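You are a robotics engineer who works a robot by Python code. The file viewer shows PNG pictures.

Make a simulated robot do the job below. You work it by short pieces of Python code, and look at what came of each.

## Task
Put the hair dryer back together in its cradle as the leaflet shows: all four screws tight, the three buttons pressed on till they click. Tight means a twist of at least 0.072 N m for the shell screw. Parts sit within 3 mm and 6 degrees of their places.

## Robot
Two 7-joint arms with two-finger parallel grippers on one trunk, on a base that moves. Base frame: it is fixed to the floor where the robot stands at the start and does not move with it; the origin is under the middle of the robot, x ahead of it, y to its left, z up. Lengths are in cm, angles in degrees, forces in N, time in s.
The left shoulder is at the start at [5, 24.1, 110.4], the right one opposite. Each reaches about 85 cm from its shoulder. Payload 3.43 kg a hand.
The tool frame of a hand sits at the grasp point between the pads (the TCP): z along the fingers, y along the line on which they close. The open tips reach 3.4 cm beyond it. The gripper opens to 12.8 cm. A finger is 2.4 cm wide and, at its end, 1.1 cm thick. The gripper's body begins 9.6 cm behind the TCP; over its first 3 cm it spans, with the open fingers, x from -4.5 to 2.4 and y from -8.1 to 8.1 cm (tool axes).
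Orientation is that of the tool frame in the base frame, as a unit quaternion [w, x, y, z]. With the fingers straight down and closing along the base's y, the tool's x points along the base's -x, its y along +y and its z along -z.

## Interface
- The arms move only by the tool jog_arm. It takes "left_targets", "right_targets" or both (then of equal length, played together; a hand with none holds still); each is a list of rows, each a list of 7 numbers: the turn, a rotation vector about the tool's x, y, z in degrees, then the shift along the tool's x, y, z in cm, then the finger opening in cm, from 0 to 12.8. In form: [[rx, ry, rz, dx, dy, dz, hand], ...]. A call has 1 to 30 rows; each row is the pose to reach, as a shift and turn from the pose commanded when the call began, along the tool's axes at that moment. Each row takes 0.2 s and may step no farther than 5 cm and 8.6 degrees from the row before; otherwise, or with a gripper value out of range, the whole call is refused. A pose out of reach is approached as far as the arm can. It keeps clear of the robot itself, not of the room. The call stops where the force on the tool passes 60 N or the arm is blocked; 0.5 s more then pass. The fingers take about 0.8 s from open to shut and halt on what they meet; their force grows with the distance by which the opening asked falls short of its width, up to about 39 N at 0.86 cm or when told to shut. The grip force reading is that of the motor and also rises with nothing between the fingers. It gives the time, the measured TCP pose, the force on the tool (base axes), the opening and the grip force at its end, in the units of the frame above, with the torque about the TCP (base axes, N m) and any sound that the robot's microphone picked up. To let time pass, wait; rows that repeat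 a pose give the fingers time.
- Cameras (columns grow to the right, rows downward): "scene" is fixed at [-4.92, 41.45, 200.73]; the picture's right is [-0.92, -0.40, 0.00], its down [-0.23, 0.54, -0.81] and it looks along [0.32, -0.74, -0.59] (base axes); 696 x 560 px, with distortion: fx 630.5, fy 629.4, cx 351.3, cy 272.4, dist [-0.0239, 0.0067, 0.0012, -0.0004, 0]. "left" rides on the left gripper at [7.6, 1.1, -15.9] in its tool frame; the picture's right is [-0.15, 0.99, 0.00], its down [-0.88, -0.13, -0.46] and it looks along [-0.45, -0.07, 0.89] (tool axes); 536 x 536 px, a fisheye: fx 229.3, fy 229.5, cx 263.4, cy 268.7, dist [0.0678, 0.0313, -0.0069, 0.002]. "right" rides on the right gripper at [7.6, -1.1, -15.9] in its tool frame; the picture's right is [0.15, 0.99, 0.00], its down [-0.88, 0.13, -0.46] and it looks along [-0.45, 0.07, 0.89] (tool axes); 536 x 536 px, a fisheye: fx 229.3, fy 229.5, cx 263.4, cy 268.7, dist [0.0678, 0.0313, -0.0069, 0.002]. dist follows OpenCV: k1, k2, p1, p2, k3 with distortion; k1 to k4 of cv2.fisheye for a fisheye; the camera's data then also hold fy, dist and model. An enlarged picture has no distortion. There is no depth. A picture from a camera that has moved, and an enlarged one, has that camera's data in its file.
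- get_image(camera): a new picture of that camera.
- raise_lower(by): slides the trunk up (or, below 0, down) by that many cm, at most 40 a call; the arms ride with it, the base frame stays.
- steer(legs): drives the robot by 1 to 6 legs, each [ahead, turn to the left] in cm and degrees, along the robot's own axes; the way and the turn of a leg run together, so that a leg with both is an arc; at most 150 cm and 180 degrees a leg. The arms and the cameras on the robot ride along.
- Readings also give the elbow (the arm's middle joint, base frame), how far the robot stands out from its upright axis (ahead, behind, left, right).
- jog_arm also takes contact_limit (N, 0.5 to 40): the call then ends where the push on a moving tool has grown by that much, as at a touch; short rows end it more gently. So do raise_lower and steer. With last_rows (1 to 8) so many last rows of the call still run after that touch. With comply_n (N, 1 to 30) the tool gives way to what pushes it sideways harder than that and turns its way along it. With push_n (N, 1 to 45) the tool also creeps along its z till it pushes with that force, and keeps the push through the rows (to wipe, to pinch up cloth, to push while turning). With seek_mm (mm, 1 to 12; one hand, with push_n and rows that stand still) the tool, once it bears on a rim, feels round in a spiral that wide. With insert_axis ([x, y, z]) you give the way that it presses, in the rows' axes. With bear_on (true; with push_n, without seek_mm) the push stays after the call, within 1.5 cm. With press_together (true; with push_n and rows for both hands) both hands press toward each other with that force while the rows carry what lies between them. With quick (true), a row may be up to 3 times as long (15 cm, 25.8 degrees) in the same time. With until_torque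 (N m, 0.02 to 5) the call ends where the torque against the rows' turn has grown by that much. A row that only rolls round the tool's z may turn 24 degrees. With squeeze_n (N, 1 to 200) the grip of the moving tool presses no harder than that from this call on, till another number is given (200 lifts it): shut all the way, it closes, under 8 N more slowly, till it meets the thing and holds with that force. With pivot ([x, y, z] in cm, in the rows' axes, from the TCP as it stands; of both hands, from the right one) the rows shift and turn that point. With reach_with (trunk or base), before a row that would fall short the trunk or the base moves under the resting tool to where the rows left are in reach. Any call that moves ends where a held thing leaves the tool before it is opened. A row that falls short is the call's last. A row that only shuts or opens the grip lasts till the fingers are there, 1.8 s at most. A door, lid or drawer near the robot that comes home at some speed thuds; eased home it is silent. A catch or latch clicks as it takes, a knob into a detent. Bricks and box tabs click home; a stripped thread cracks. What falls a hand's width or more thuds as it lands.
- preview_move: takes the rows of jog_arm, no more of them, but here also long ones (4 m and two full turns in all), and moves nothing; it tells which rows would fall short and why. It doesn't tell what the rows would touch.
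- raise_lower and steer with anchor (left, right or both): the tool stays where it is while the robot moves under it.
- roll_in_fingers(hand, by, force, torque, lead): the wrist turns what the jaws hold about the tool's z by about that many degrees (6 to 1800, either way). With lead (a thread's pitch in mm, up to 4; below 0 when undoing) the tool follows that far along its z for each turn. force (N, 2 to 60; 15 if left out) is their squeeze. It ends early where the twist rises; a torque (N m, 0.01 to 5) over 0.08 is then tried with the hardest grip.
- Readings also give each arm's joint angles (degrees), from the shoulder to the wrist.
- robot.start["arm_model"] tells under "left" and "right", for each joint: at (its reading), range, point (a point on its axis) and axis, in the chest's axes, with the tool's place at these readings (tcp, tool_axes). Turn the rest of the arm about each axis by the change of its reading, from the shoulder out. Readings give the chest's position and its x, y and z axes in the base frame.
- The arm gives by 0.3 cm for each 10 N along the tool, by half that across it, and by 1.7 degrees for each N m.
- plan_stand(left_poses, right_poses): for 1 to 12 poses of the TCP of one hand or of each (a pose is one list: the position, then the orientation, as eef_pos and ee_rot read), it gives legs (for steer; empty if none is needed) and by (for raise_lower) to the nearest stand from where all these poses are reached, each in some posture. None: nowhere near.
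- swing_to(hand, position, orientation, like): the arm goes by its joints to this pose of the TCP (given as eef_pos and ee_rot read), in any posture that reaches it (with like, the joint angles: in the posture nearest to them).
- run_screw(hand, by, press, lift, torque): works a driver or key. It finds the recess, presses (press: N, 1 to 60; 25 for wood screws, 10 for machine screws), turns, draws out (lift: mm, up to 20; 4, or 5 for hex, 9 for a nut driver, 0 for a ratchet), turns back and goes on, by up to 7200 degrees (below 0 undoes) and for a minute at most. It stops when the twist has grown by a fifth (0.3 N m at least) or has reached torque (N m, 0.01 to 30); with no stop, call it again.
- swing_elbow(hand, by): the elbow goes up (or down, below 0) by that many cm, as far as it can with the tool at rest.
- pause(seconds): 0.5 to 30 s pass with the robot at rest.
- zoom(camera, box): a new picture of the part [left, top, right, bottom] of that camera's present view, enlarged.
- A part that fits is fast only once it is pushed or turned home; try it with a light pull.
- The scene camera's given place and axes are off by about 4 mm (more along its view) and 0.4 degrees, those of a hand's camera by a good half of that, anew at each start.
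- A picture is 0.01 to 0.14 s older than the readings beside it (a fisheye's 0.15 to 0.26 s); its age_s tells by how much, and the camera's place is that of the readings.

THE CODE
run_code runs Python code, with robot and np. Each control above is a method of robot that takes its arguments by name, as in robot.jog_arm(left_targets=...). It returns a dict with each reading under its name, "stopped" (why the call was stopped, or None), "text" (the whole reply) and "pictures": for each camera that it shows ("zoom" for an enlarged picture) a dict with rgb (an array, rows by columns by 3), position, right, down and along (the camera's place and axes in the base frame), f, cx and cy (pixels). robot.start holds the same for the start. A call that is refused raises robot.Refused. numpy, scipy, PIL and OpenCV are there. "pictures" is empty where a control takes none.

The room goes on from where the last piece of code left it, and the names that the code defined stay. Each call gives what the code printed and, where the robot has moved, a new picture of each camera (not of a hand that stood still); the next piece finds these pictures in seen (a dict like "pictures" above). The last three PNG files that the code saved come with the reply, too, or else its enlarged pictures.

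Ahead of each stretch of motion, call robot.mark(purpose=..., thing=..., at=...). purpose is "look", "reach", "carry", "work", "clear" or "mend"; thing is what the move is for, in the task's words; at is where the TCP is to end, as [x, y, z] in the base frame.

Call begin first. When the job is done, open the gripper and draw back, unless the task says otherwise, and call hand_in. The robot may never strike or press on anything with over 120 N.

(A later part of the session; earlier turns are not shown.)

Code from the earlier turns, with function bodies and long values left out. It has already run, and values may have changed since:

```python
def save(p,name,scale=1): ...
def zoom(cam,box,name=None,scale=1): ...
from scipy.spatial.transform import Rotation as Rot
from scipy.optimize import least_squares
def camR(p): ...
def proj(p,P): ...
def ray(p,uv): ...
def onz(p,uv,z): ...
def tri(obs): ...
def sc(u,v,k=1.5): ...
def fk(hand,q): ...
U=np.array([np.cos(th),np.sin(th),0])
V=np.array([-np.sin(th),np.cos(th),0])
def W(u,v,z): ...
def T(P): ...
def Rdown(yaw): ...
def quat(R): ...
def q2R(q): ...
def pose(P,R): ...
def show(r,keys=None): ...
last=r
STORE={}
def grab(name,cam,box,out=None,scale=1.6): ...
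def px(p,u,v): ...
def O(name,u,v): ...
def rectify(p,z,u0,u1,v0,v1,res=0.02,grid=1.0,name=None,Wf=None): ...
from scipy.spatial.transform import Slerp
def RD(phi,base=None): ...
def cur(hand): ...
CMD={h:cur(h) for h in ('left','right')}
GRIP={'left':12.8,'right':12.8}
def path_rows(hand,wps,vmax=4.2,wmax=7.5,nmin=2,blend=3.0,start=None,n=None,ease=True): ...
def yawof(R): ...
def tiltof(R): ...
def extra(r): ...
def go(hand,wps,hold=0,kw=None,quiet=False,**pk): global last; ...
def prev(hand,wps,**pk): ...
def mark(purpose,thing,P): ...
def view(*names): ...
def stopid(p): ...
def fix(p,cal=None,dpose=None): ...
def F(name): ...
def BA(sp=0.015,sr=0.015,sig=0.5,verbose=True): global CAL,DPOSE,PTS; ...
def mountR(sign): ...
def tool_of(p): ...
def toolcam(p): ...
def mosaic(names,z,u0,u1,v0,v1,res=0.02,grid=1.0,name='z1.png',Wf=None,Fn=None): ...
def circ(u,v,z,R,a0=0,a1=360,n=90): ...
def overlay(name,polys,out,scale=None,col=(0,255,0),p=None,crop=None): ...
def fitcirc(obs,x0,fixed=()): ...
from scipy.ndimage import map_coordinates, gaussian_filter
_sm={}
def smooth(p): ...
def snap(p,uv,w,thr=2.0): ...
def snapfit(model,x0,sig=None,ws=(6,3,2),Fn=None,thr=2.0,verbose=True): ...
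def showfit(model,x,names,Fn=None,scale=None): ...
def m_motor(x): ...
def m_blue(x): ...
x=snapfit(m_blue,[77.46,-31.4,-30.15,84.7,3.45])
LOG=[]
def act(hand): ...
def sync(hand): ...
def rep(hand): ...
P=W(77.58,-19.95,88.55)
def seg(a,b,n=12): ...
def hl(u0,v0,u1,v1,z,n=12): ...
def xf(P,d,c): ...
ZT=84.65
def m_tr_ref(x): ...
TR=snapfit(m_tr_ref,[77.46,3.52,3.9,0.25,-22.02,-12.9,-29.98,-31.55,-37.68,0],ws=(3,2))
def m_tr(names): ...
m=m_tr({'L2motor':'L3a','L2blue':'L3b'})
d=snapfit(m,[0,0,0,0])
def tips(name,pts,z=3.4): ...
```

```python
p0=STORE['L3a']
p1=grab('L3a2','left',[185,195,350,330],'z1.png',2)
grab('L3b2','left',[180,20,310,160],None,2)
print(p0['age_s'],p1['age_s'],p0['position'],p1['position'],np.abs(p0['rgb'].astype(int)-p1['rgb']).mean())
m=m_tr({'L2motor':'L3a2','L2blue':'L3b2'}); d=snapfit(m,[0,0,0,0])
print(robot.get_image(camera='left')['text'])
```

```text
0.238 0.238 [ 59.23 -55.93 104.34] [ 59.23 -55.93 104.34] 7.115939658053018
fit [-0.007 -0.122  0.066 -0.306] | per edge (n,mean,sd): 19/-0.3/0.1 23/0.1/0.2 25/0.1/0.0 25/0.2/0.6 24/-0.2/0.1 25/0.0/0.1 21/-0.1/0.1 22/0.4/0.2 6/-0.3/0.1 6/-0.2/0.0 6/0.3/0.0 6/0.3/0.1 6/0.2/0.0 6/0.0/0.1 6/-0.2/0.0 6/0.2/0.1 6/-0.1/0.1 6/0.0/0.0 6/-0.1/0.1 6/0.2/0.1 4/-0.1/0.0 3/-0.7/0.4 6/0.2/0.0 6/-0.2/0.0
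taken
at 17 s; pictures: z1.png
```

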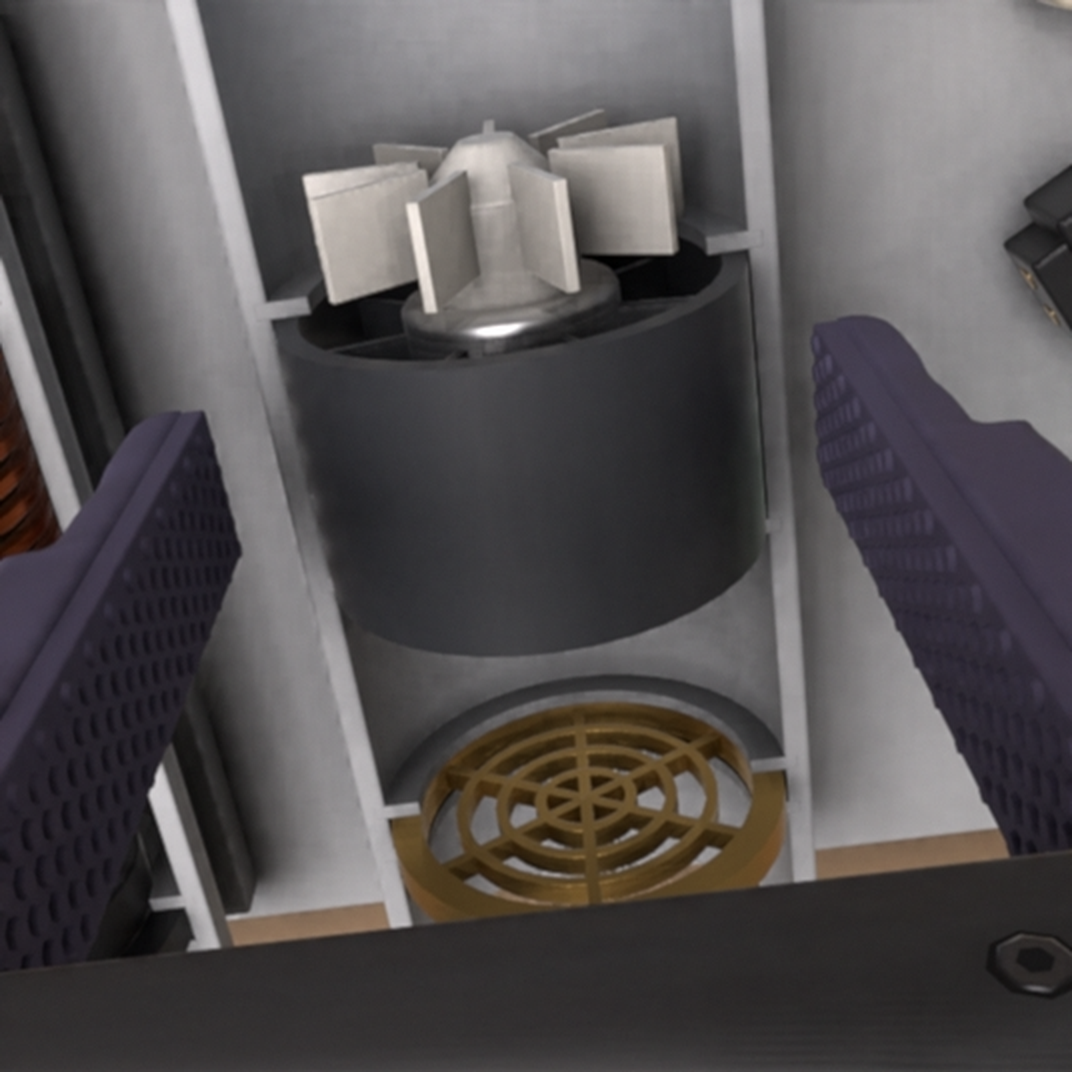

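```python
last=robot.pause(seconds=0.5); rep('left')
p1=grab('L3a','left',[185,195,350,330],'z1.png',2)
grab('L3b','left',[180,20,310,160],None,2)
grab('L3sm1','left',[305,30,415,150],None,2)
grab('L3sm2','left',[320,145,420,285],None,2)
grab('L3noz','left',[60,50,190,220],None,2)
m=m_tr({'L2motor':'L3a','L2blue':'L3b'}); d=snapfit(m,[0,0,0,0])
```

```text
left t 17.0 stop: None | T [ 77.741 -19.933  88.479] yaw 89.82 tilt [-0.29  0.04] | F [-0.7 -0.3  0.5] M [-0.02 -0.01  0.  ] gap 8.33 gf 0.0 | q [113.5, 64.4, -117.1, 101.2, -81.3, 82.7, -56.2] | err [ 0.16  0.02 -0.07] read [-0.02 -0.07  0.05] chest z 110.59
fit [-0.022 -0.118  0.056 -0.282] | per edge (n,mean,sd): 19/-0.3/0.0 23/0.1/0.3 25/0.1/0.0 25/0.1/0.5 24/-0.2/0.1 25/0.1/0.1 21/-0.1/0.1 22/0.2/0.2 6/-0.3/0.1 6/-0.2/0.1 6/0.3/0.1 6/0.3/0.1 6/0.2/0.0 6/0.0/0.1 6/-0.2/0.0 6/0.1/0.1 6/-0.1/0.0 6/0.0/0.0 6/-0.1/0.1 6/0.2/0.1 4/-0.1/0.0 3/-0.7/0.4 6/0.2/0.0 6/-0.2/0.0
at 17 s; pictures: scene, z1.png
```

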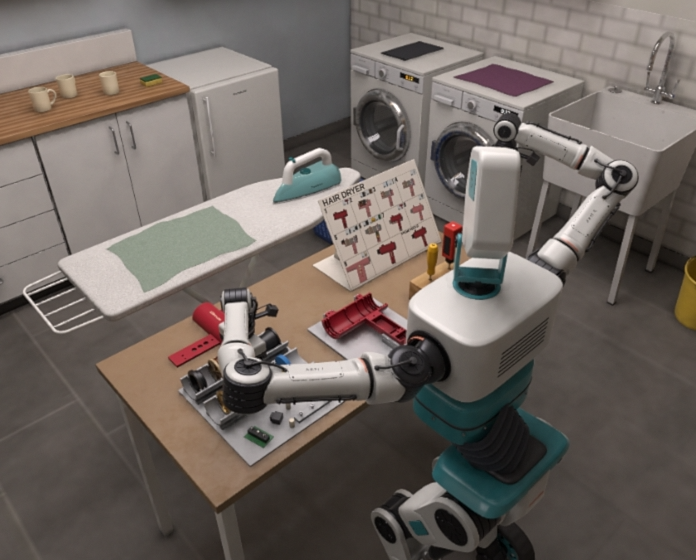

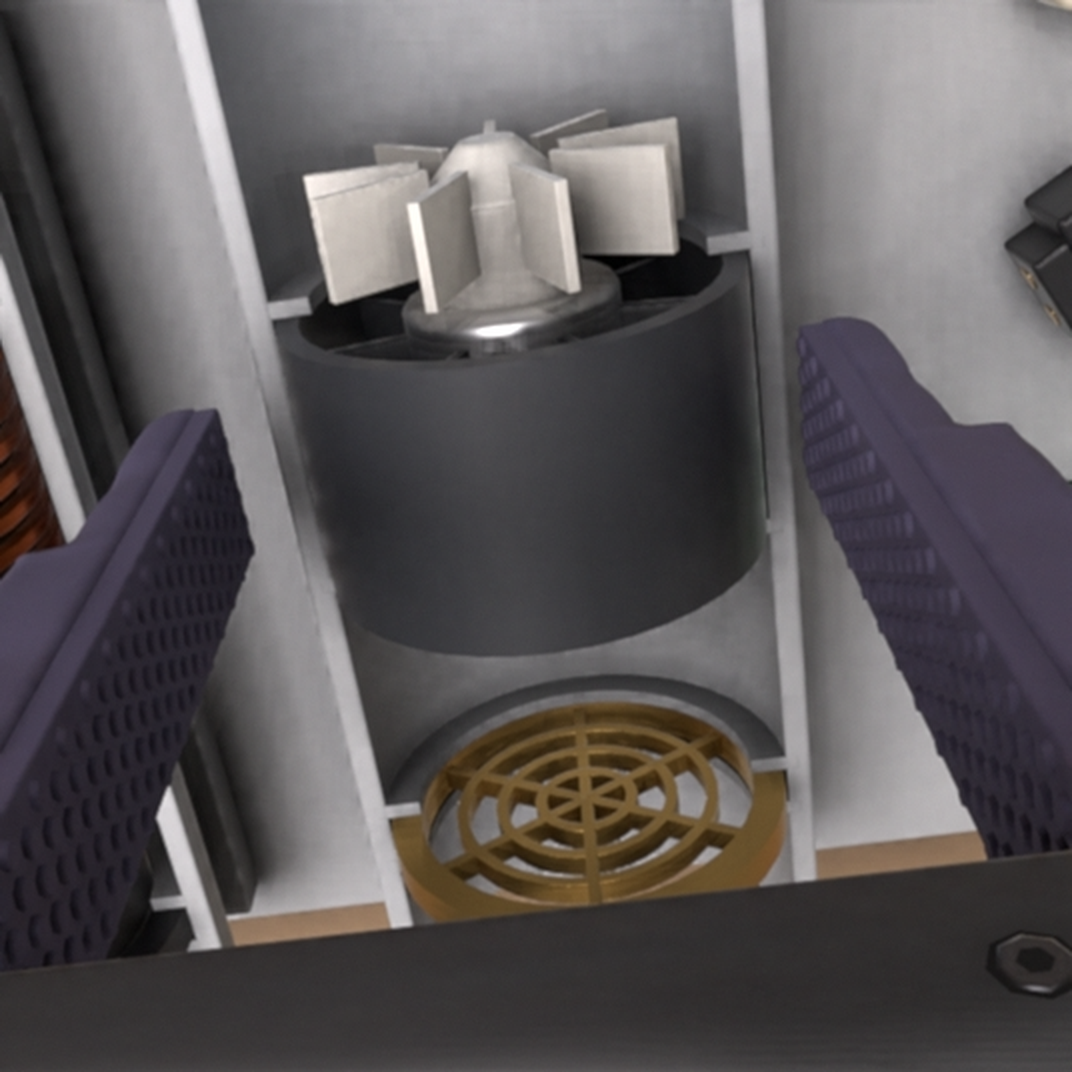

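```python
print(tips('L3a',[(217,409),(255,551),(800,326),(805,472)]))
def path_rows(hand,wps,vmax=4.2,wmax=7.5,nmin=2,blend=3.0,start=None,n=None,ease=True):
    """wps: list of (P,R,grip); the grip of a leg is set at the leg's start, in one step."""
    P0,R0=start or CMD[hand]
    Ps=[P0]+[np.array(w[0],float) for w in wps]; Rs=[R0]+[w[1] for w in wps]; Gs=[w[2] for w in wps]
    seg_=[max(np.linalg.norm(Ps[i+1]-Ps[i])/(wps[i][3] if len(wps[i])>3 else vmax), np.degrees(Rot.from_matrix(Rs[i].T@Rs[i+1]).magnitude())/wmax,1e-3) for i in range(len(wps))]
    S=np.r_[0,np.cumsum(seg_)]; L=S[-1]
    sl=Slerp(S,Rot.from_matrix(np.array(Rs)))
    def lin(s): s=np.clip(s,0,L); return np.array([np.interp(s,S,[p[k] for p in Ps]) for k in range(3)])
    def pos(s):
        w=min(blend/4.2,s,L-s)
        if w<=1e-9 or len(wps)==1: return lin(s)
        return np.mean([lin(s+t) for t in np.linspace(-w,w,11)],0)
    if n is None: n=max(nmin,int(np.ceil(L+(min(2.0,L+0.5) if ease else 0))))
    if ease:
        ta=min(2.0,n/2); v=L/(n-ta)
        def sf(t): return 0.5*v*t*t/ta if t<ta else (L-0.5*v*(n-t)**2/ta if t>n-ta else v*(t-ta/2))
    else: sf=lambda t: L*t/n
    rows=[];ab=[]
    for i in range(1,n+1):
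        s=min(max(sf(i),0),L); P=pos(s); R=sl([s]).as_matrix()[0]; g=float(Gs[min(max(np.searchsorted(S,s-1e-9)-1,0),len(Gs)-1)])
        rows.append([float(x) for x in np.r_[np.degrees(Rot.from_matrix(R0.T@R).as_rotvec()),R0.T@(P-P0),g]]); ab.append((P,R,g))
    return rows,ab
def go(hand,wps,hold=0,then=None,kw=None,quiet=False,**pk):
    global last
    rows,ab=path_rows(hand,wps,**pk)
    rows=rows+[rows[-1]]*hold
    g=ab[-1][2]
    if then is not None: rows=rows+[rows[-1][:6]+[float(then)]]; g=then
    r=robot.jog_arm(**{hand+'_targets':rows},**(kw or {}))
    last=r; GRIP[hand]=g
    CMD[hand]=(ab[-1][0],ab[-1][1]) if not r['stopped'] else act(hand)
    if not quiet: rep(hand); extra(r)
    return r
def extra(r):
    std=set(robot.start.keys())
    for l in r['text'].split('\n'):
        if l.split(':')[0] not in std and 'joints allow' not in l: print('   >',l)
def dT(du,dv,dz): return U*du+V*dv+np.array([0,0,dz])
P,R=sync('left')
P=P+dT(-0.24,-0.05,-0.3)
mark('reach','motor with fan',P)
go('left',[(P,RD(89.9),8.2)],hold=1,then=0,kw=dict(squeeze_n=20))
grab('L4a','left',[185,195,350,330],'z1.png',2)
grab('L4b','left',[180,20,310,160],None,2)
m=m_tr({'L2motor':'L4a','L2blue':'L4b'}); d=snapfit(m,[0,0,0,0])
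```

```text
[[ 0.947 -4.191  3.4  ]
 [-1.429 -4.171  3.4  ]
 [ 0.95   4.432  3.4  ]
 [-1.345  4.386  3.4  ]]
left t 19.1 stop: None | T [ 77.488 -19.988  88.179] yaw 89.86 tilt [0.22 0.41] | F [1.9 1.3 0. ] M [ 0.06 -0.09  0.  ] gap 6.69 gf 19.5 | q [113.4, 64.9, -117.2, 102.5, -82.2, 82.3, -55.2] | err [-0.01 -0.01 -0.  ] read [-0.07 -0.03 -0.03] chest z 110.59
   > left_mean force: [0.6, -0.24, -0.1]
   > right_mean force: [-0.05, 0.05, 0.13]
fit [-0.022 -0.096  0.024 -0.275] | per edge (n,mean,sd): 19/-0.2/0.1 18/0.3/0.1 25/0.1/0.0 22/0.1/0.4 25/-0.3/0.1 25/-0.0/0.1 21/0.0/0.1 22/0.5/0.3 6/0.2/0.1 6/0.2/0.1 6/0.1/0.1 6/0.3/0.0 6/-0.0/0.0 6/-0.3/0.0 6/0.5/0.0 6/1.0/0.1 6/0.2/0.0 6/0.3/0.0 6/-0.5/0.2 6/-0.2/0.1 4/0.1/0.5 2/-1.0/0.3 6/-1.0/0.0 6/-0.1/0.0
at 19 s; pictures: scene, left, z1.png
```

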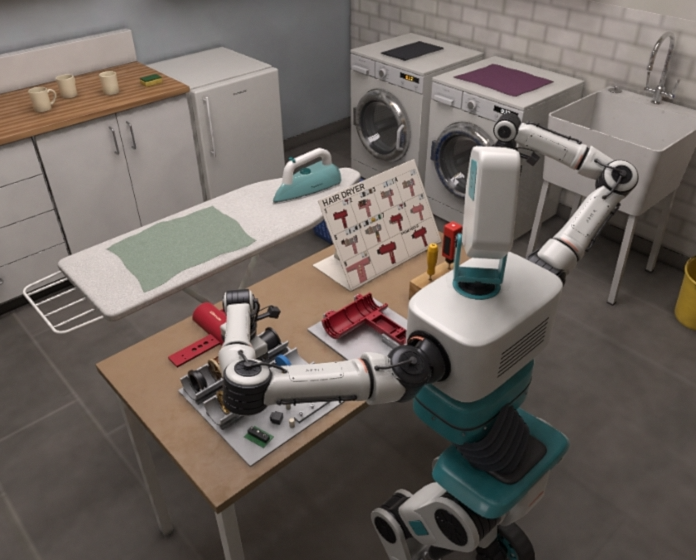

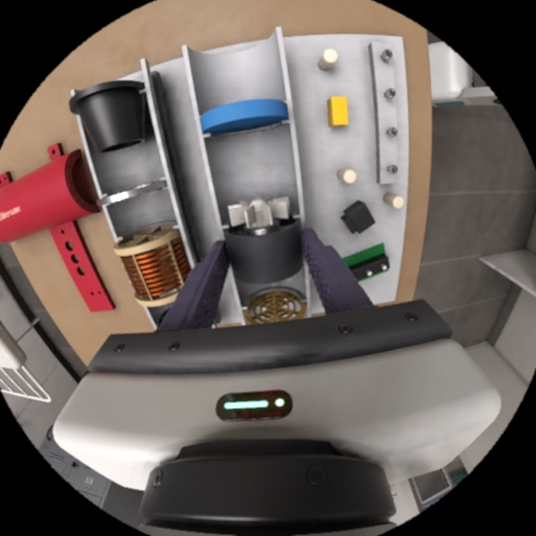

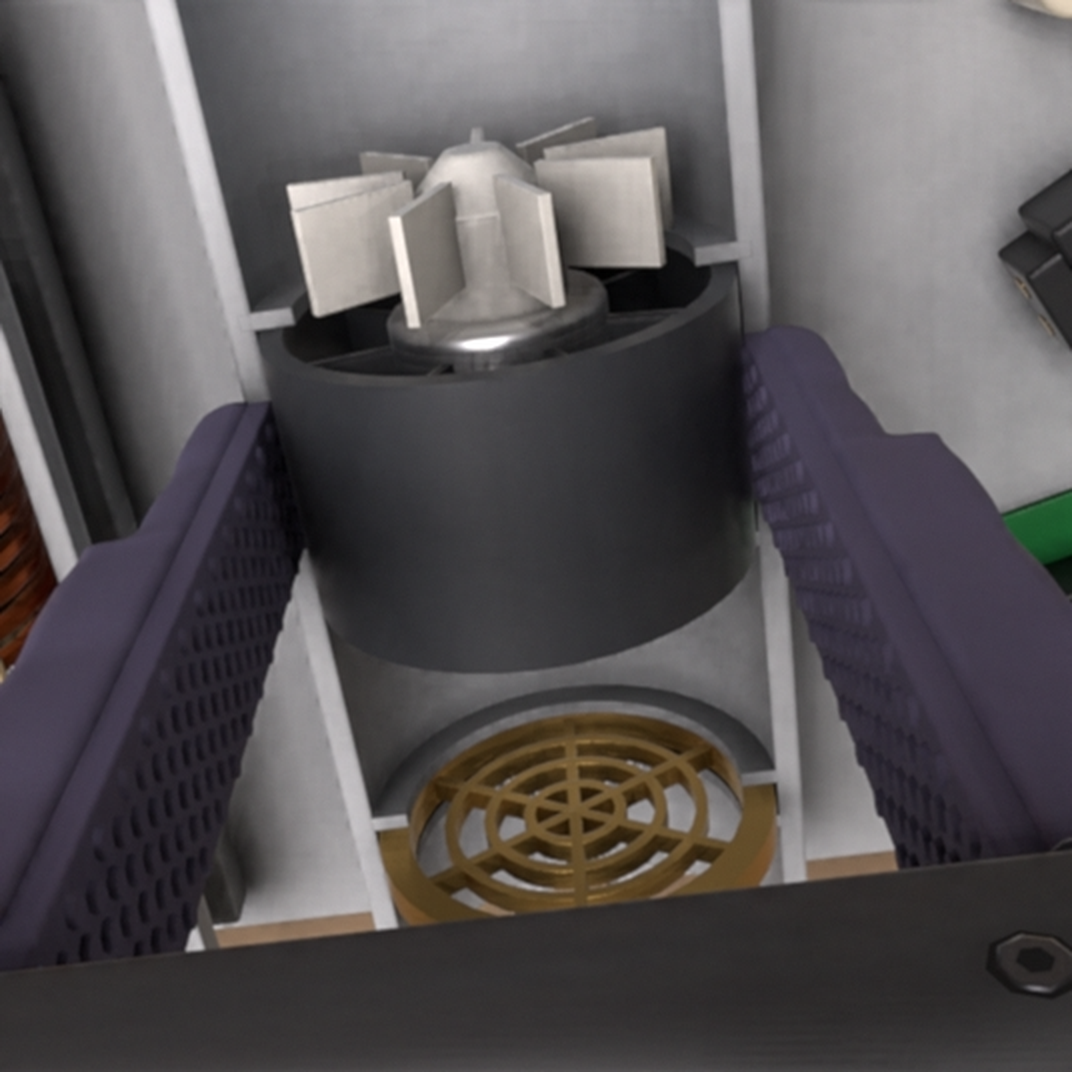

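```python
ZS=85.13
RIB0=[-68.48,-67.45,-66.62,-65.08,-62.59,-58.08,-51.75,-50.85,-50.0]
_=mosaic(['L1cr','L1bar'],ZS,74,88,-70,-48,res=0.02,name='z1.png')
```

```text
at 19 s; pictures: z1.png
```

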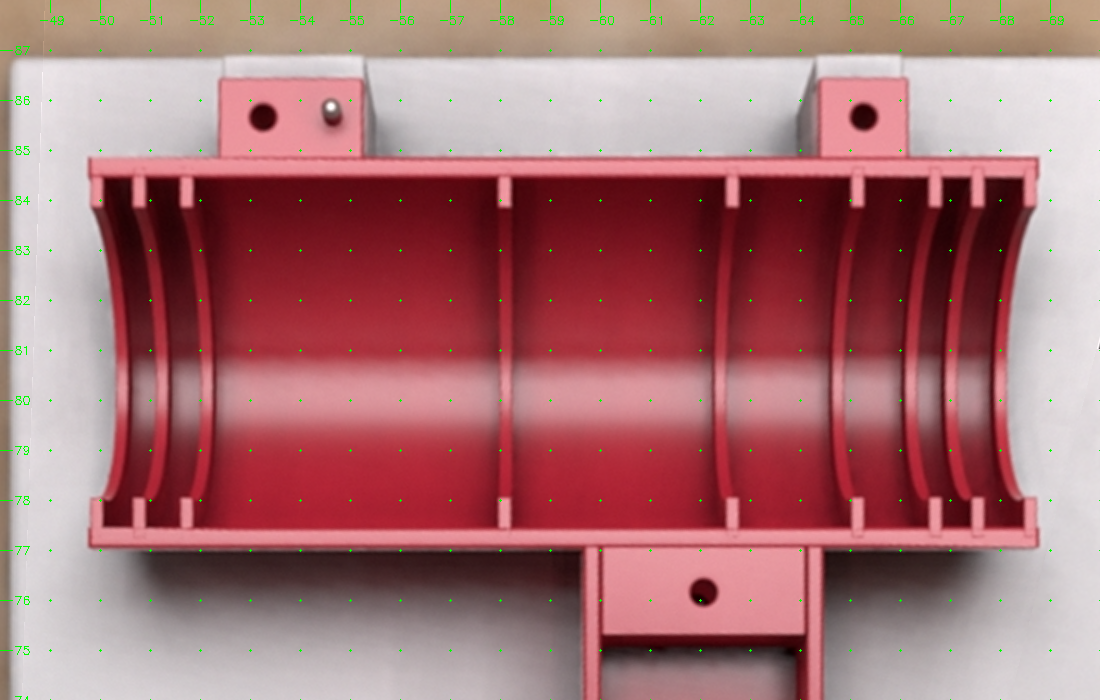

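```python
def circh(u,v,z,R,n=24):
    a=np.linspace(0,2*np.pi,n); return np.array([W(u+R*np.cos(t),v+R*np.sin(t),z) for t in a])
def m_sh_ref(x):
    uc,yaw=x[:2]; rb=x[2:11]; L=[]; n='L1bar'
    for s in (-1,1):
        L+=[(n,hl(uc+s*3.5,-52.2,uc+s*3.5,-57.7,ZS,25)),(n,hl(uc+s*3.5,-58.5,uc+s*3.5,-62.2,ZS,15))]
        for r in rb:
            for t in (-1,1): L.append((n,hl(uc+s*3.05,r+t*0.125,uc+s*3.35,r+t*0.125,ZS,5)))
    return [(n,xf(P,(0,0,0,yaw),np.array([uc,-60,ZS]))) for n,P in L]
SH=snapfit(m_sh_ref,[80.96,0,-49.94,-50.78,-51.74,-58.09,-62.65,-65.15,-66.70,-67.55,-68.60],ws=(2,1.5),verbose=False); print(SH,np.diff(SH[2:]))
P0,R0=sync('left')
Pt=W(80.96+0.11,-60.37-0.155,91.5)
mark('carry','motor with fan',Pt)
go('left',[(P0+dT(0,0,3.0),R0,0,2.0),(P0+dT(0,-0.5,9.0),R0,0),(W(81.07,-57,97),R0,0),(Pt+dT(0,0,2.5),R0,0),(Pt,R0,0,2.0)],hold=2,blend=2.5)
grab('L5a','left',[185,175,350,330],'z1.png',2)
grab('L5b','left',[280,150,450,320],'z2.png',2)
```

```text
[ 80.933   0.    -49.921 -50.775 -51.725 -58.084 -62.639 -65.144 -66.699 -67.547 -68.604] [-0.855 -0.95  -6.359 -4.554 -2.505 -1.555 -0.848 -1.057]
left t 23.0 stop: None | T [ 81.228 -60.516  91.81 ] yaw 89.91 tilt [0.11 0.28] | F [ 0.4 -0.2 -1.3] M [ 0.01  0.01 -0.01] gap 6.68 gf 19.0 | q [107.9, -0.2, -107.1, 70.4, -67.4, 81.0, -23.9] | err [0.16 0.01 0.31] read [ 0.07 -0.01 -0.05] chest z 110.39
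   > left_mean force: [0.35, -0.17, -2.37]
   > right_mean force: [-0.47, 0.34, 0.23]
at 23 s; pictures: scene, left, z1.png, z2.png
```

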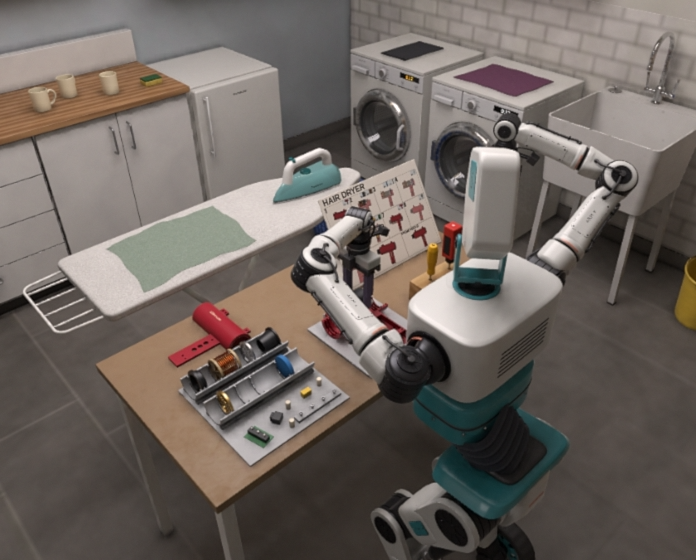

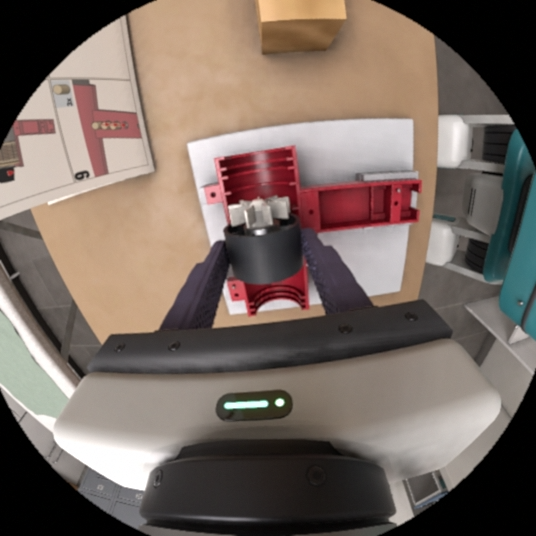

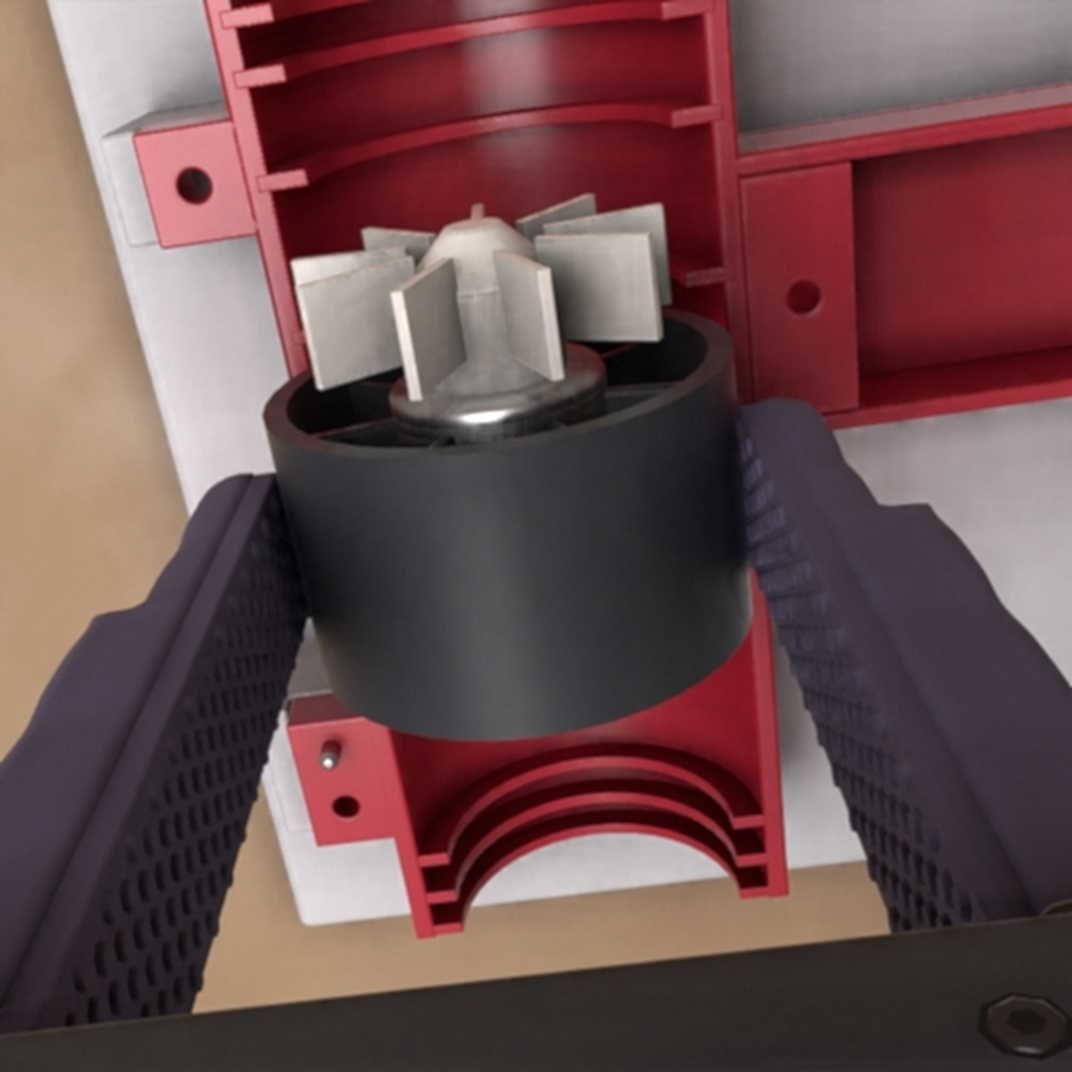

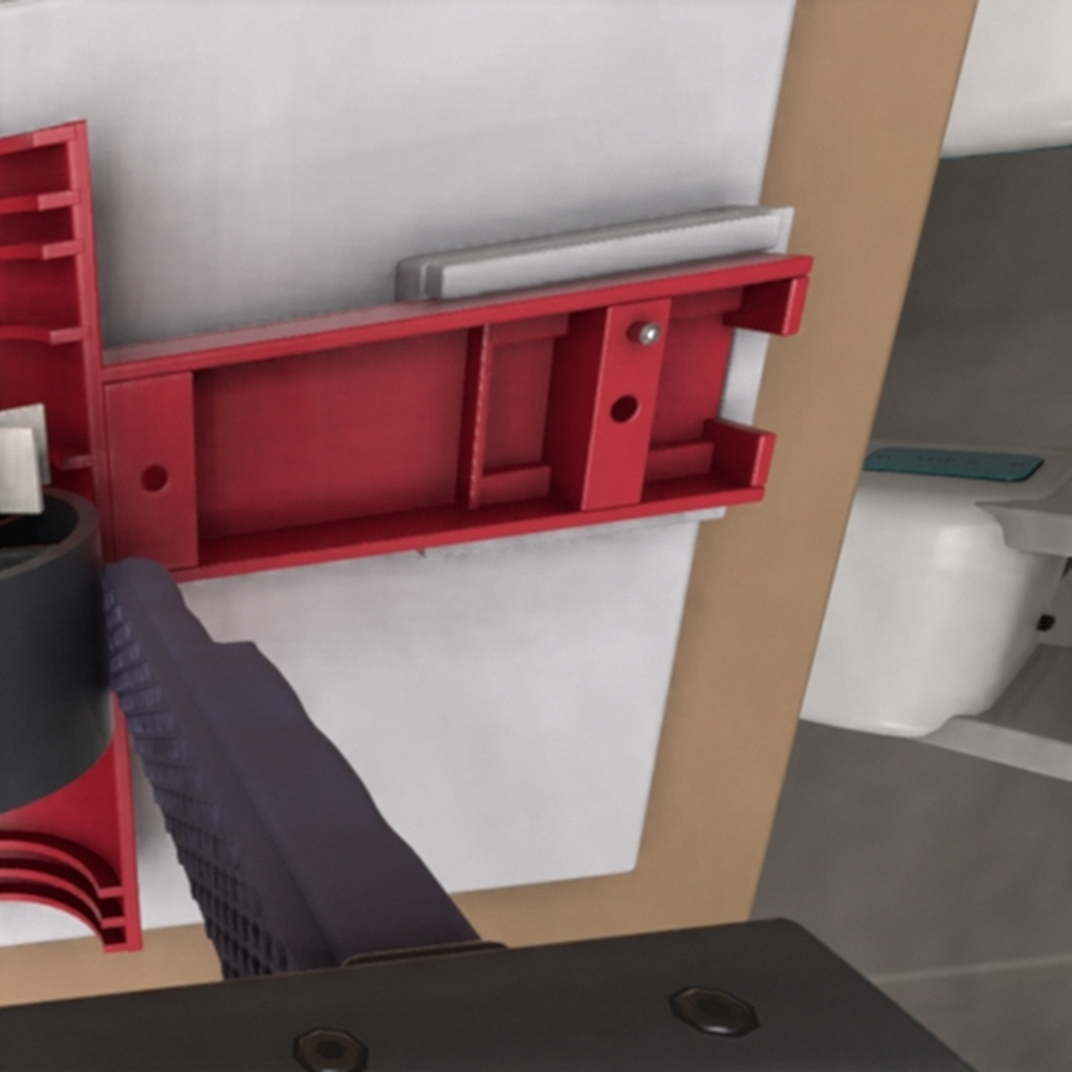

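```python
grab('L5c','left',[200,135,330,240],None,2)
HOL={k:T(PTS[k])[:2].copy() for k in ('H1','H2','H3','H4')}
def m_href(x):
    return [('L1han',circh(x[0],x[1],ZS,x[8])),('L1han',circh(x[2],x[3],ZS,x[8])),('L1bar',circh(x[2],x[3],ZS,x[8])),('L1bar',circh(x[4],x[5],ZS,x[8])),('L1bar',circh(x[6],x[7],ZS,x[8]))]
HX=snapfit(m_href,np.r_[HOL['H1'],HOL['H2'],HOL['H3'],HOL['H4'],0.28],ws=(2,1.5))
HOL=dict(zip(('H1','H2','H3','H4'),HX[:8].reshape(4,2))); RH=HX[8]
UC=SH[0]; RIB=SH[2:]; CS=np.array([UC,-60,ZS])
def m_shell(spec):
    """spec: {pic:[items]} items: 'H1'.., ('r',index,side,edges), ('w',side,v0,v1,r)"""
    L=[]
    for n,items in spec.items():
        for it in items:
            if isinstance(it,str): L.append((n,circh(*HOL[it],ZS,RH)))
            elif it[0]=='r':
                for t in (it[3] if len(it)>3 else (-1,1)): L.append((n,hl(UC+it[2]*3.05,RIB[it[1]]+t*0.125,UC+it[2]*3.35,RIB[it[1]]+t*0.125,ZS,5)))
            else: L.append((n,hl(UC+it[1]*it[4],it[2],UC+it[1]*it[4],it[3],ZS,12)))
    return lambda d:[(n,xf(P,d,CS)) for n,P in L]
m=m_shell({'L5a':['H2','H3','H4',('r',0,1),('r',1,1),('r',2,1),('r',1,-1),('r',2,-1)],'L5b':['H1','H2'],'L5c':['H3']+[('r',i,s) for i in (5,6,7) for s in (-1,1)]})
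d=snapfit(m,[0,0,0,0],ws=(8,4,2,1.5)); showfit(m,d,['L5a','L5b','L5c'])
def m_mot(name):
    def m(x):
        u,v,z=x; return [(name,circ(u,v-2.1,z,3.45,30,150,50)),(name,circ(u,v-2.1,z,3.13,20,160,50)),(name,circ(u,v+2.1,z,3.45,25,155,50))]
    return m
x4=snapfit(m_mot('L4a'),[77.38,-19.85,84.58],sig=[1,1,0.01],ws=(4,2,1.5))
P4,R4=tool_of(STORE['L4a']); P5,R5=tool_of(STORE['L5a'])
loc=R4.T@(W(*x4)-P4); pred=T(P5+R5@loc); print('loc',loc,'pred',pred)
x5=snapfit(m_mot('L5a'),pred,sig=[1,1,0.01],ws=(4,2,1.5))
```

```text
fit [ 66.647 -62.064  76.162 -62.068  85.666 -65.267  85.66  -53.255   0.266] | per edge (n,mean,sd): 24/-0.4/0.1 24/-0.0/0.1 24/0.1/0.1 24/0.3/0.0 24/0.2/0.0
fit [-0.1    0.005  0.011 -0.055] | per edge (n,mean,sd): 24/-0.0/0.2 24/-0.3/0.3 24/0.5/0.3 5/-0.4/0.0 5/-0.1/0.0 5/-0.4/0.1 5/0.8/0.0 5/-0.4/0.0 5/0.8/0.0 5/0.6/0.0 5/-0.6/0.0 5/0.5/0.0 5/-0.6/0.1 24/0.4/0.4 24/0.1/0.2 24/-0.7/0.2 5/-0.3/0.0 5/-0.1/0.0 5/0.1/0.1 5/0.3/0.0 5/-0.4/0.0 5/-0.1/0.1 5/0.1/0.1 5/0.2/0.0 5/-0.0/0.1 5/0.1/0.0 5/-0.3/0.0 5/-0.1/0.0
fit [ 77.371 -19.844  84.621] | per edge (n,mean,sd): 39/-0.3/0.4 44/0.4/0.4 49/-0.1/0.2
loc [-0.119  0.131  3.559] pred [ 81.104 -60.38   88.251]
fit [ 81.106 -60.372  88.253] | per edge (n,mean,sd): 48/-0.3/0.3 42/0.6/0.5 49/0.0/0.5
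at 23 s; pictures: z1.png, z2.png, z3.png
```

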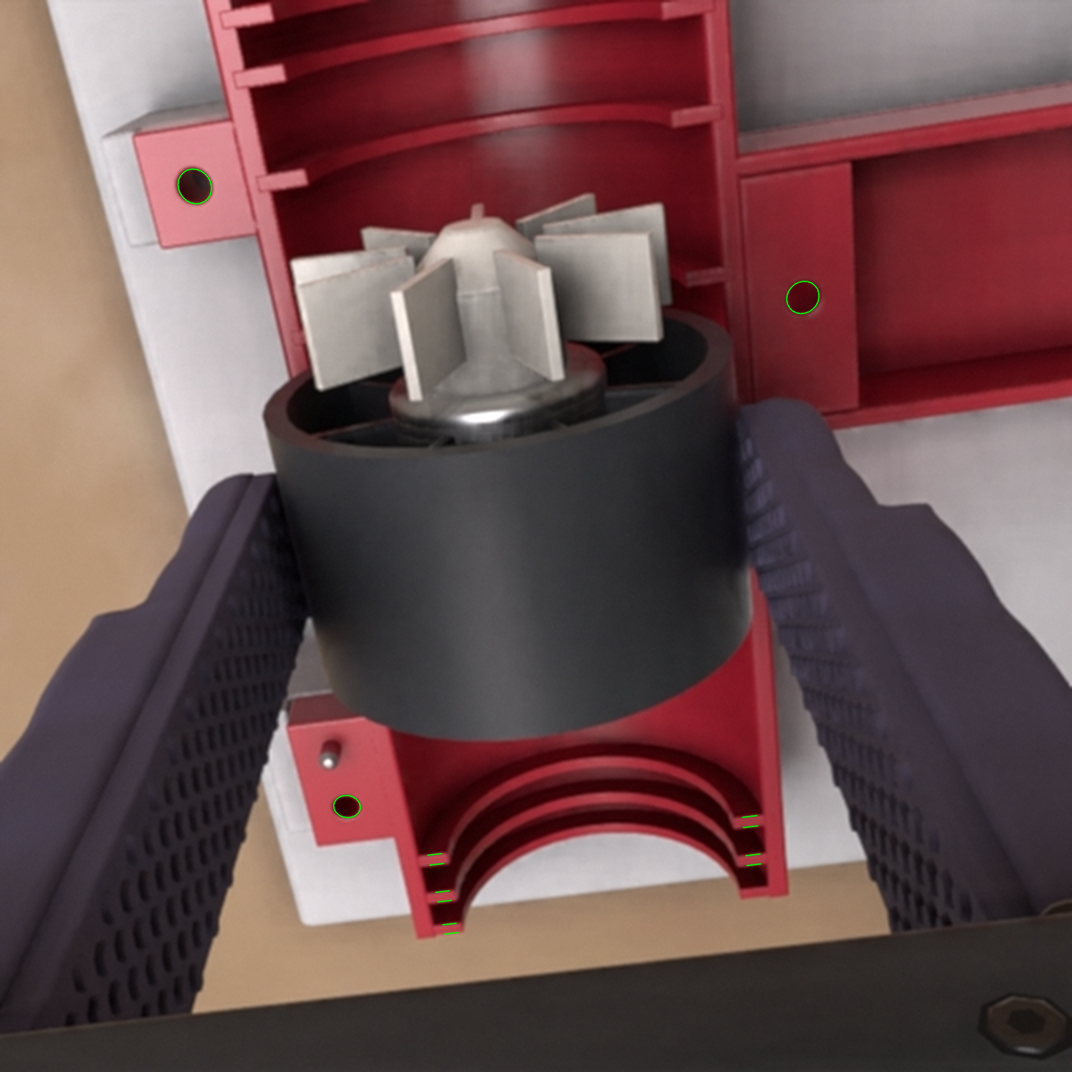

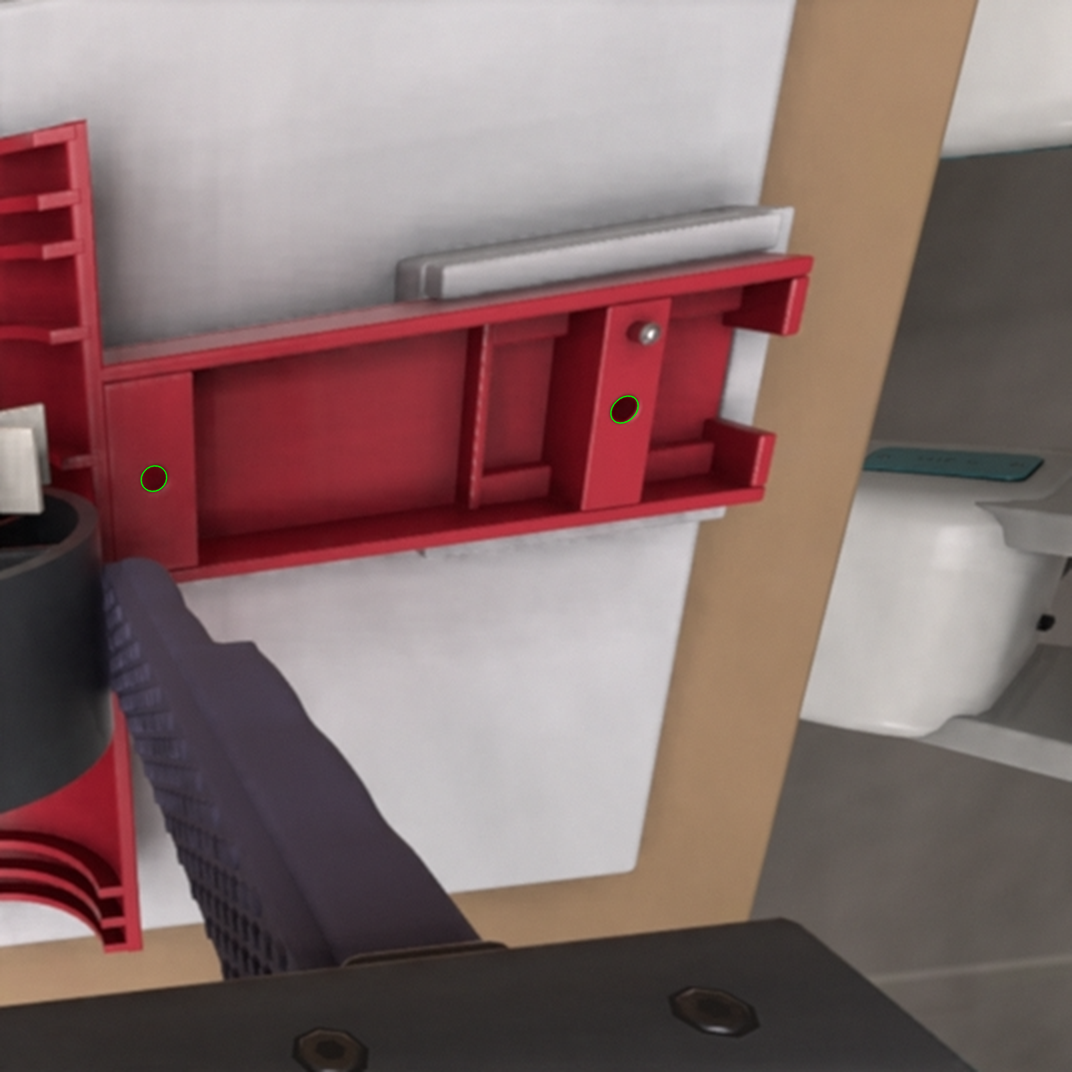

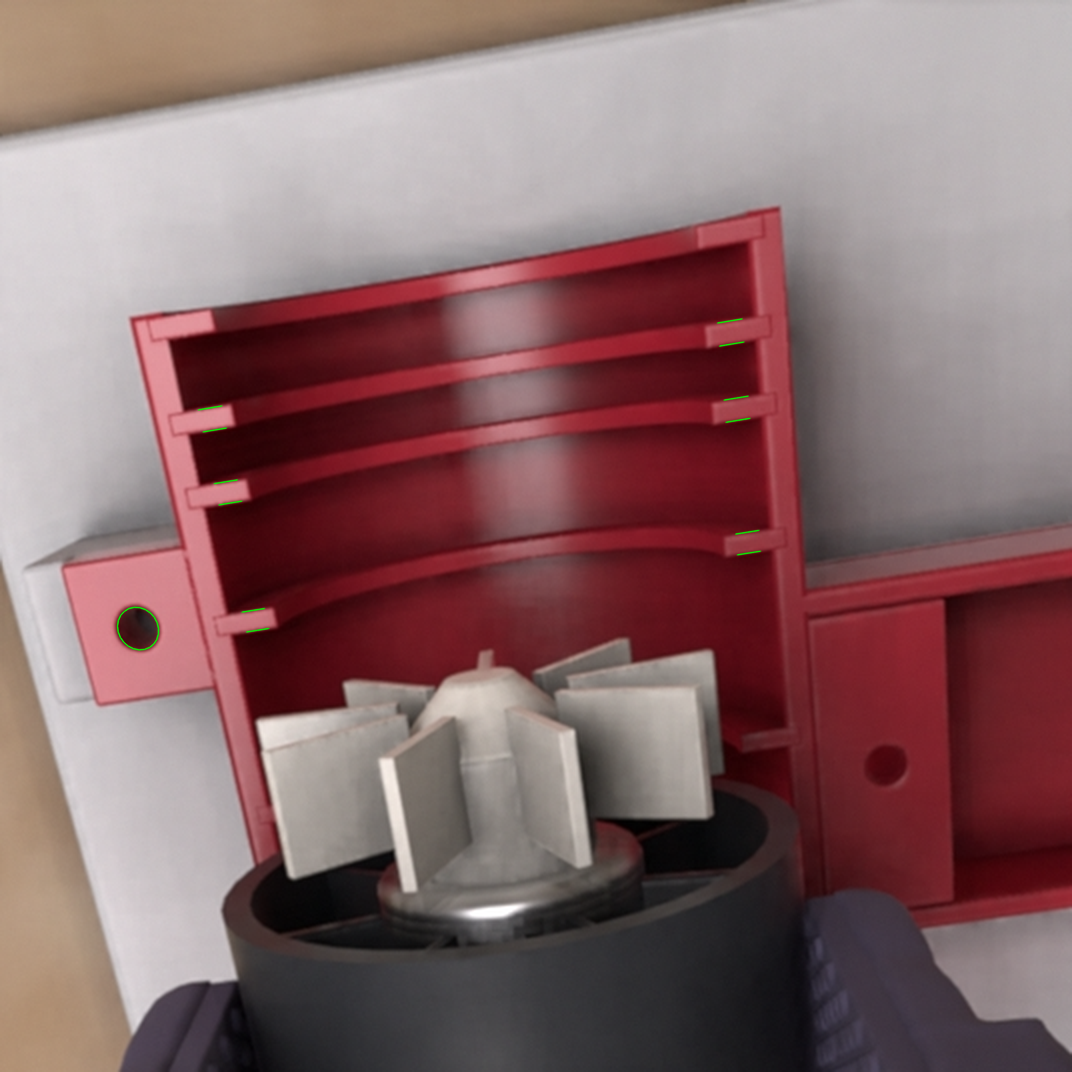

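```python
P0,R0=sync('left')
Pt=P0+dT(-0.275,0.015,-3.3)
mark('carry','motor with fan',Pt)
go('left',[(P0+dT(-0.275,0.015,-0.6),R0,0,0.4),(Pt,R0,0,0.45)],hold=2,blend=0.5,kw=dict(contact_limit=5))
grab('L6a','left',[185,175,350,330],'z1.png',2)
```

```text
left t 25.9 stop: stopped in row 12 (left hand): the force on the tool changed by as much as was asked; the commanded pose now lies on the row's line, as far along as the tool got | T [ 81.051 -60.445  88.714] yaw 89.90 tilt [0.17 0.38] | F [ 1.  -0.3 -1.6] M [ 0.   -0.03  0.04] gap 6.68 gf 19.2 | q [105.2, 0.0, -108.7, 72.2, -69.5, 78.0, -22.6] | err [0. 0. 0.] read [-0.04  0.05 -0.14] chest z 110.39
   > left_mean force: [0.68, -1.17, 2.03]
   > right_mean force: [0.59, -0.24, -0.34]
   > stopped in row 12 (left hand): the force on the tool changed by as much as was asked; the commanded pose now lies on the row's line, as far along as the tool got
at 26 s; pictures: scene, left, z1.png
```

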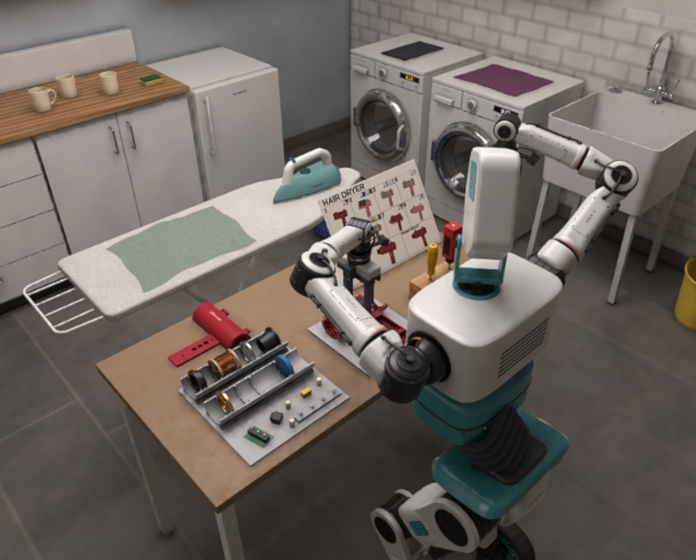

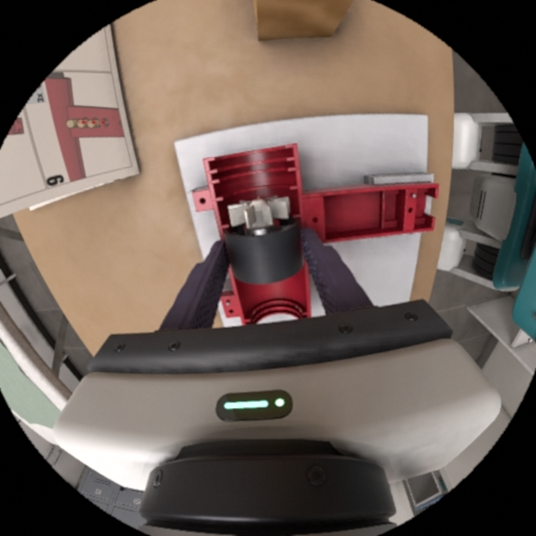

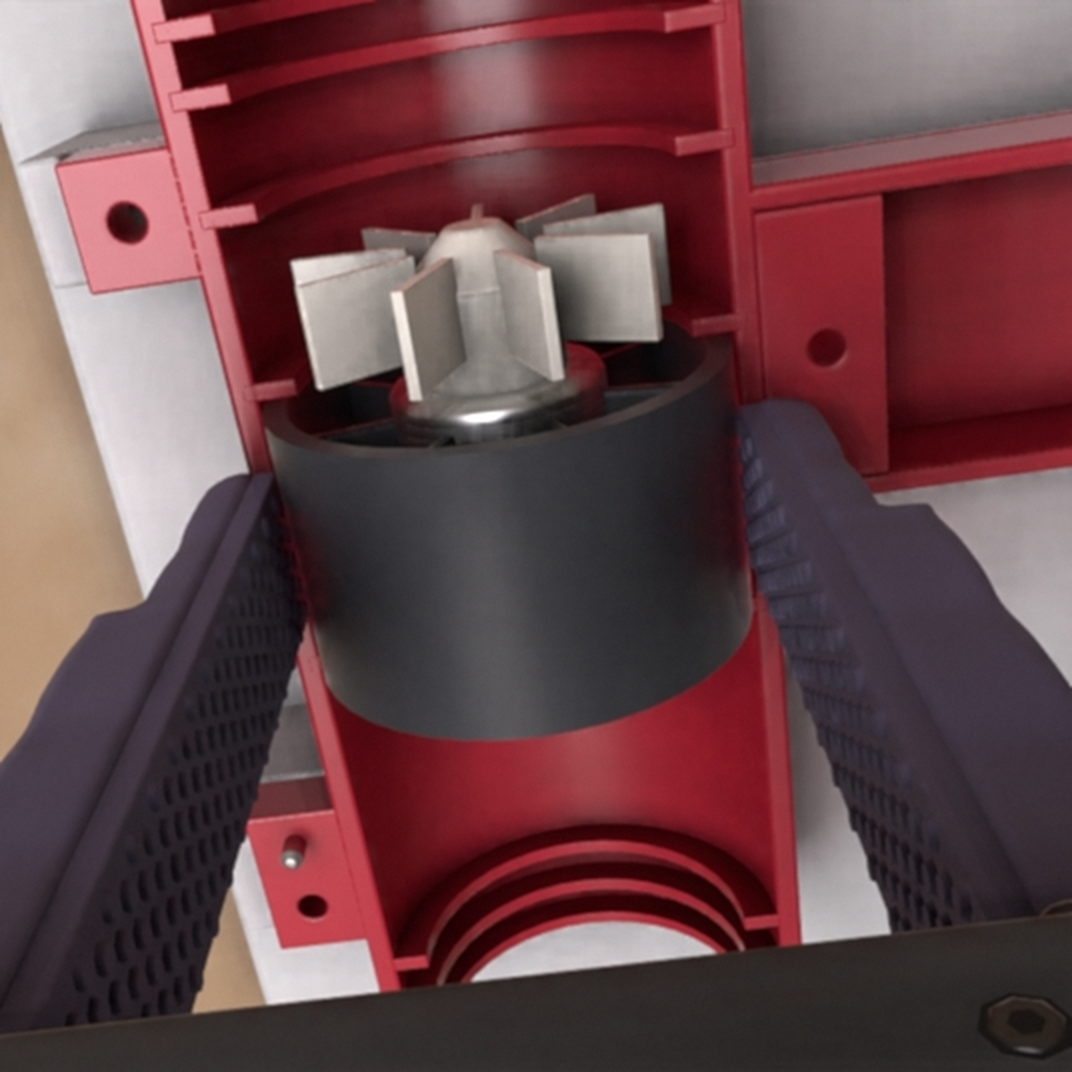

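```python
grab('L6b','left',[280,150,460,320],None,2)
grab('L6c','left',[185,135,330,240],None,2)
m=m_shell({'L6a':['H2','H3','H4',('r',2,1),('r',2,-1)],'L6b':['H1','H2'],'L6c':['H3']+[('r',i,s) for i in (5,6,7) for s in (-1,1)]})
d=snapfit(m,[-0.1,0,0,0],ws=(8,4,2,1.5),verbose=False); print('shell',d)
P6,R6=tool_of(STORE['L6a']); pred=T(P6+R6@loc); print(pred)
x6=snapfit(m_mot('L6a'),pred,sig=[1,1,0.01],ws=(4,2,1.5))
print('rel',x6-np.array([UC,-60.36,ZS])-d[:3])
_=mosaic(['L3noz','L2heat'],84.65,84,93,-30,-8,res=0.02,name='z1.png')
```

```text
shell [-0.016  0.016  0.112  0.017]
[ 80.931 -60.303  85.155]
fit [ 80.931 -60.31   85.182] | per edge (n,mean,sd): 48/-0.3/0.4 43/0.5/0.5 50/-0.1/0.4
rel [ 0.014  0.034 -0.06 ]
at 26 s; pictures: z1.png
```

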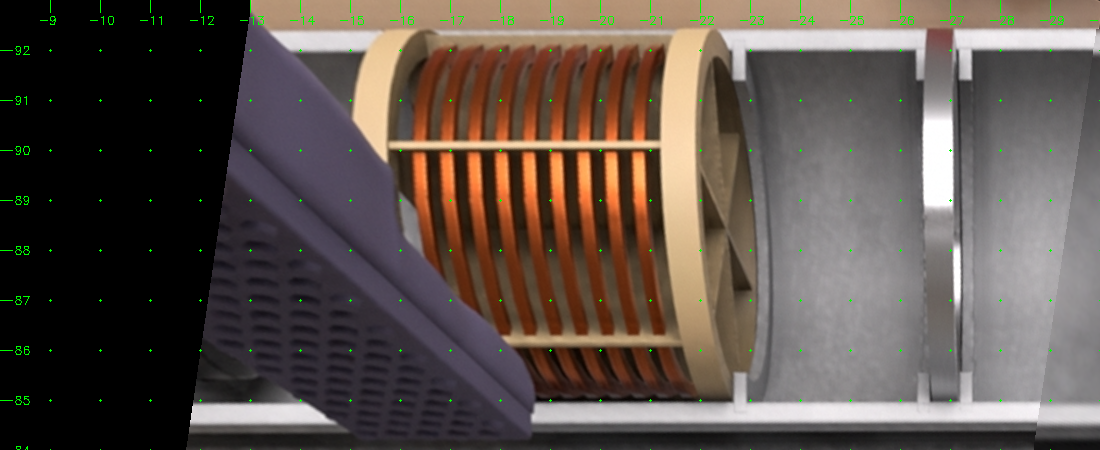

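```python
def release(hand,g,thing):
    P,R=CMD[hand]; mark('clear',thing,P)
    go(hand,[(P,R,g)],n=1,ease=False,quiet=True)
def reachto(hand,Pt,Rt,g,ztrav,thing,zup=None,hold=2,gup=None):
    P0,R0=CMD[hand]; mark('reach',thing,Pt)
    zup=zup or ztrav
    a=P0.copy(); a[2]=zup; b=Pt.copy(); b[2]=ztrav; c=Pt+dT(0,0,1.5)
    go(hand,[(a,R0,gup or GRIP[hand],3.0),(b,Rt,g),(c,Rt,g,3.0),(Pt,Rt,g,1.5)],hold=hold,blend=2.5)
release('left',8.2,'motor with fan')
reachto('left',W(88.53,-21.15,88.5),RD(90),8.2,95.0,'heater')
grab('L7a','left',[185,195,350,330],'z1.png',2)
grab('L7b','left',[180,20,320,200],'z2.png',2)
```

```text
left t 30.6 stop: None | T [ 88.358 -21.043  88.407] yaw 89.81 tilt [0.18 0.17] | F [-0.1 -0.5  0.8] M [-0.01 -0.    0.01] gap 8.16 gf 0.0 | q [105.6, 45.8, -113.8, 72.0, -75.9, 81.7, -67.1] | err [-0.17  0.11 -0.09] read [ 0.05 -0.03 -0.04] chest z 110.37
   > left_mean force: [0.31, 0.09, -0.13]
   > right_mean force: [-0.14, 0.38, 0.15]
at 31 s; pictures: scene, left, z1.png, z2.png
```

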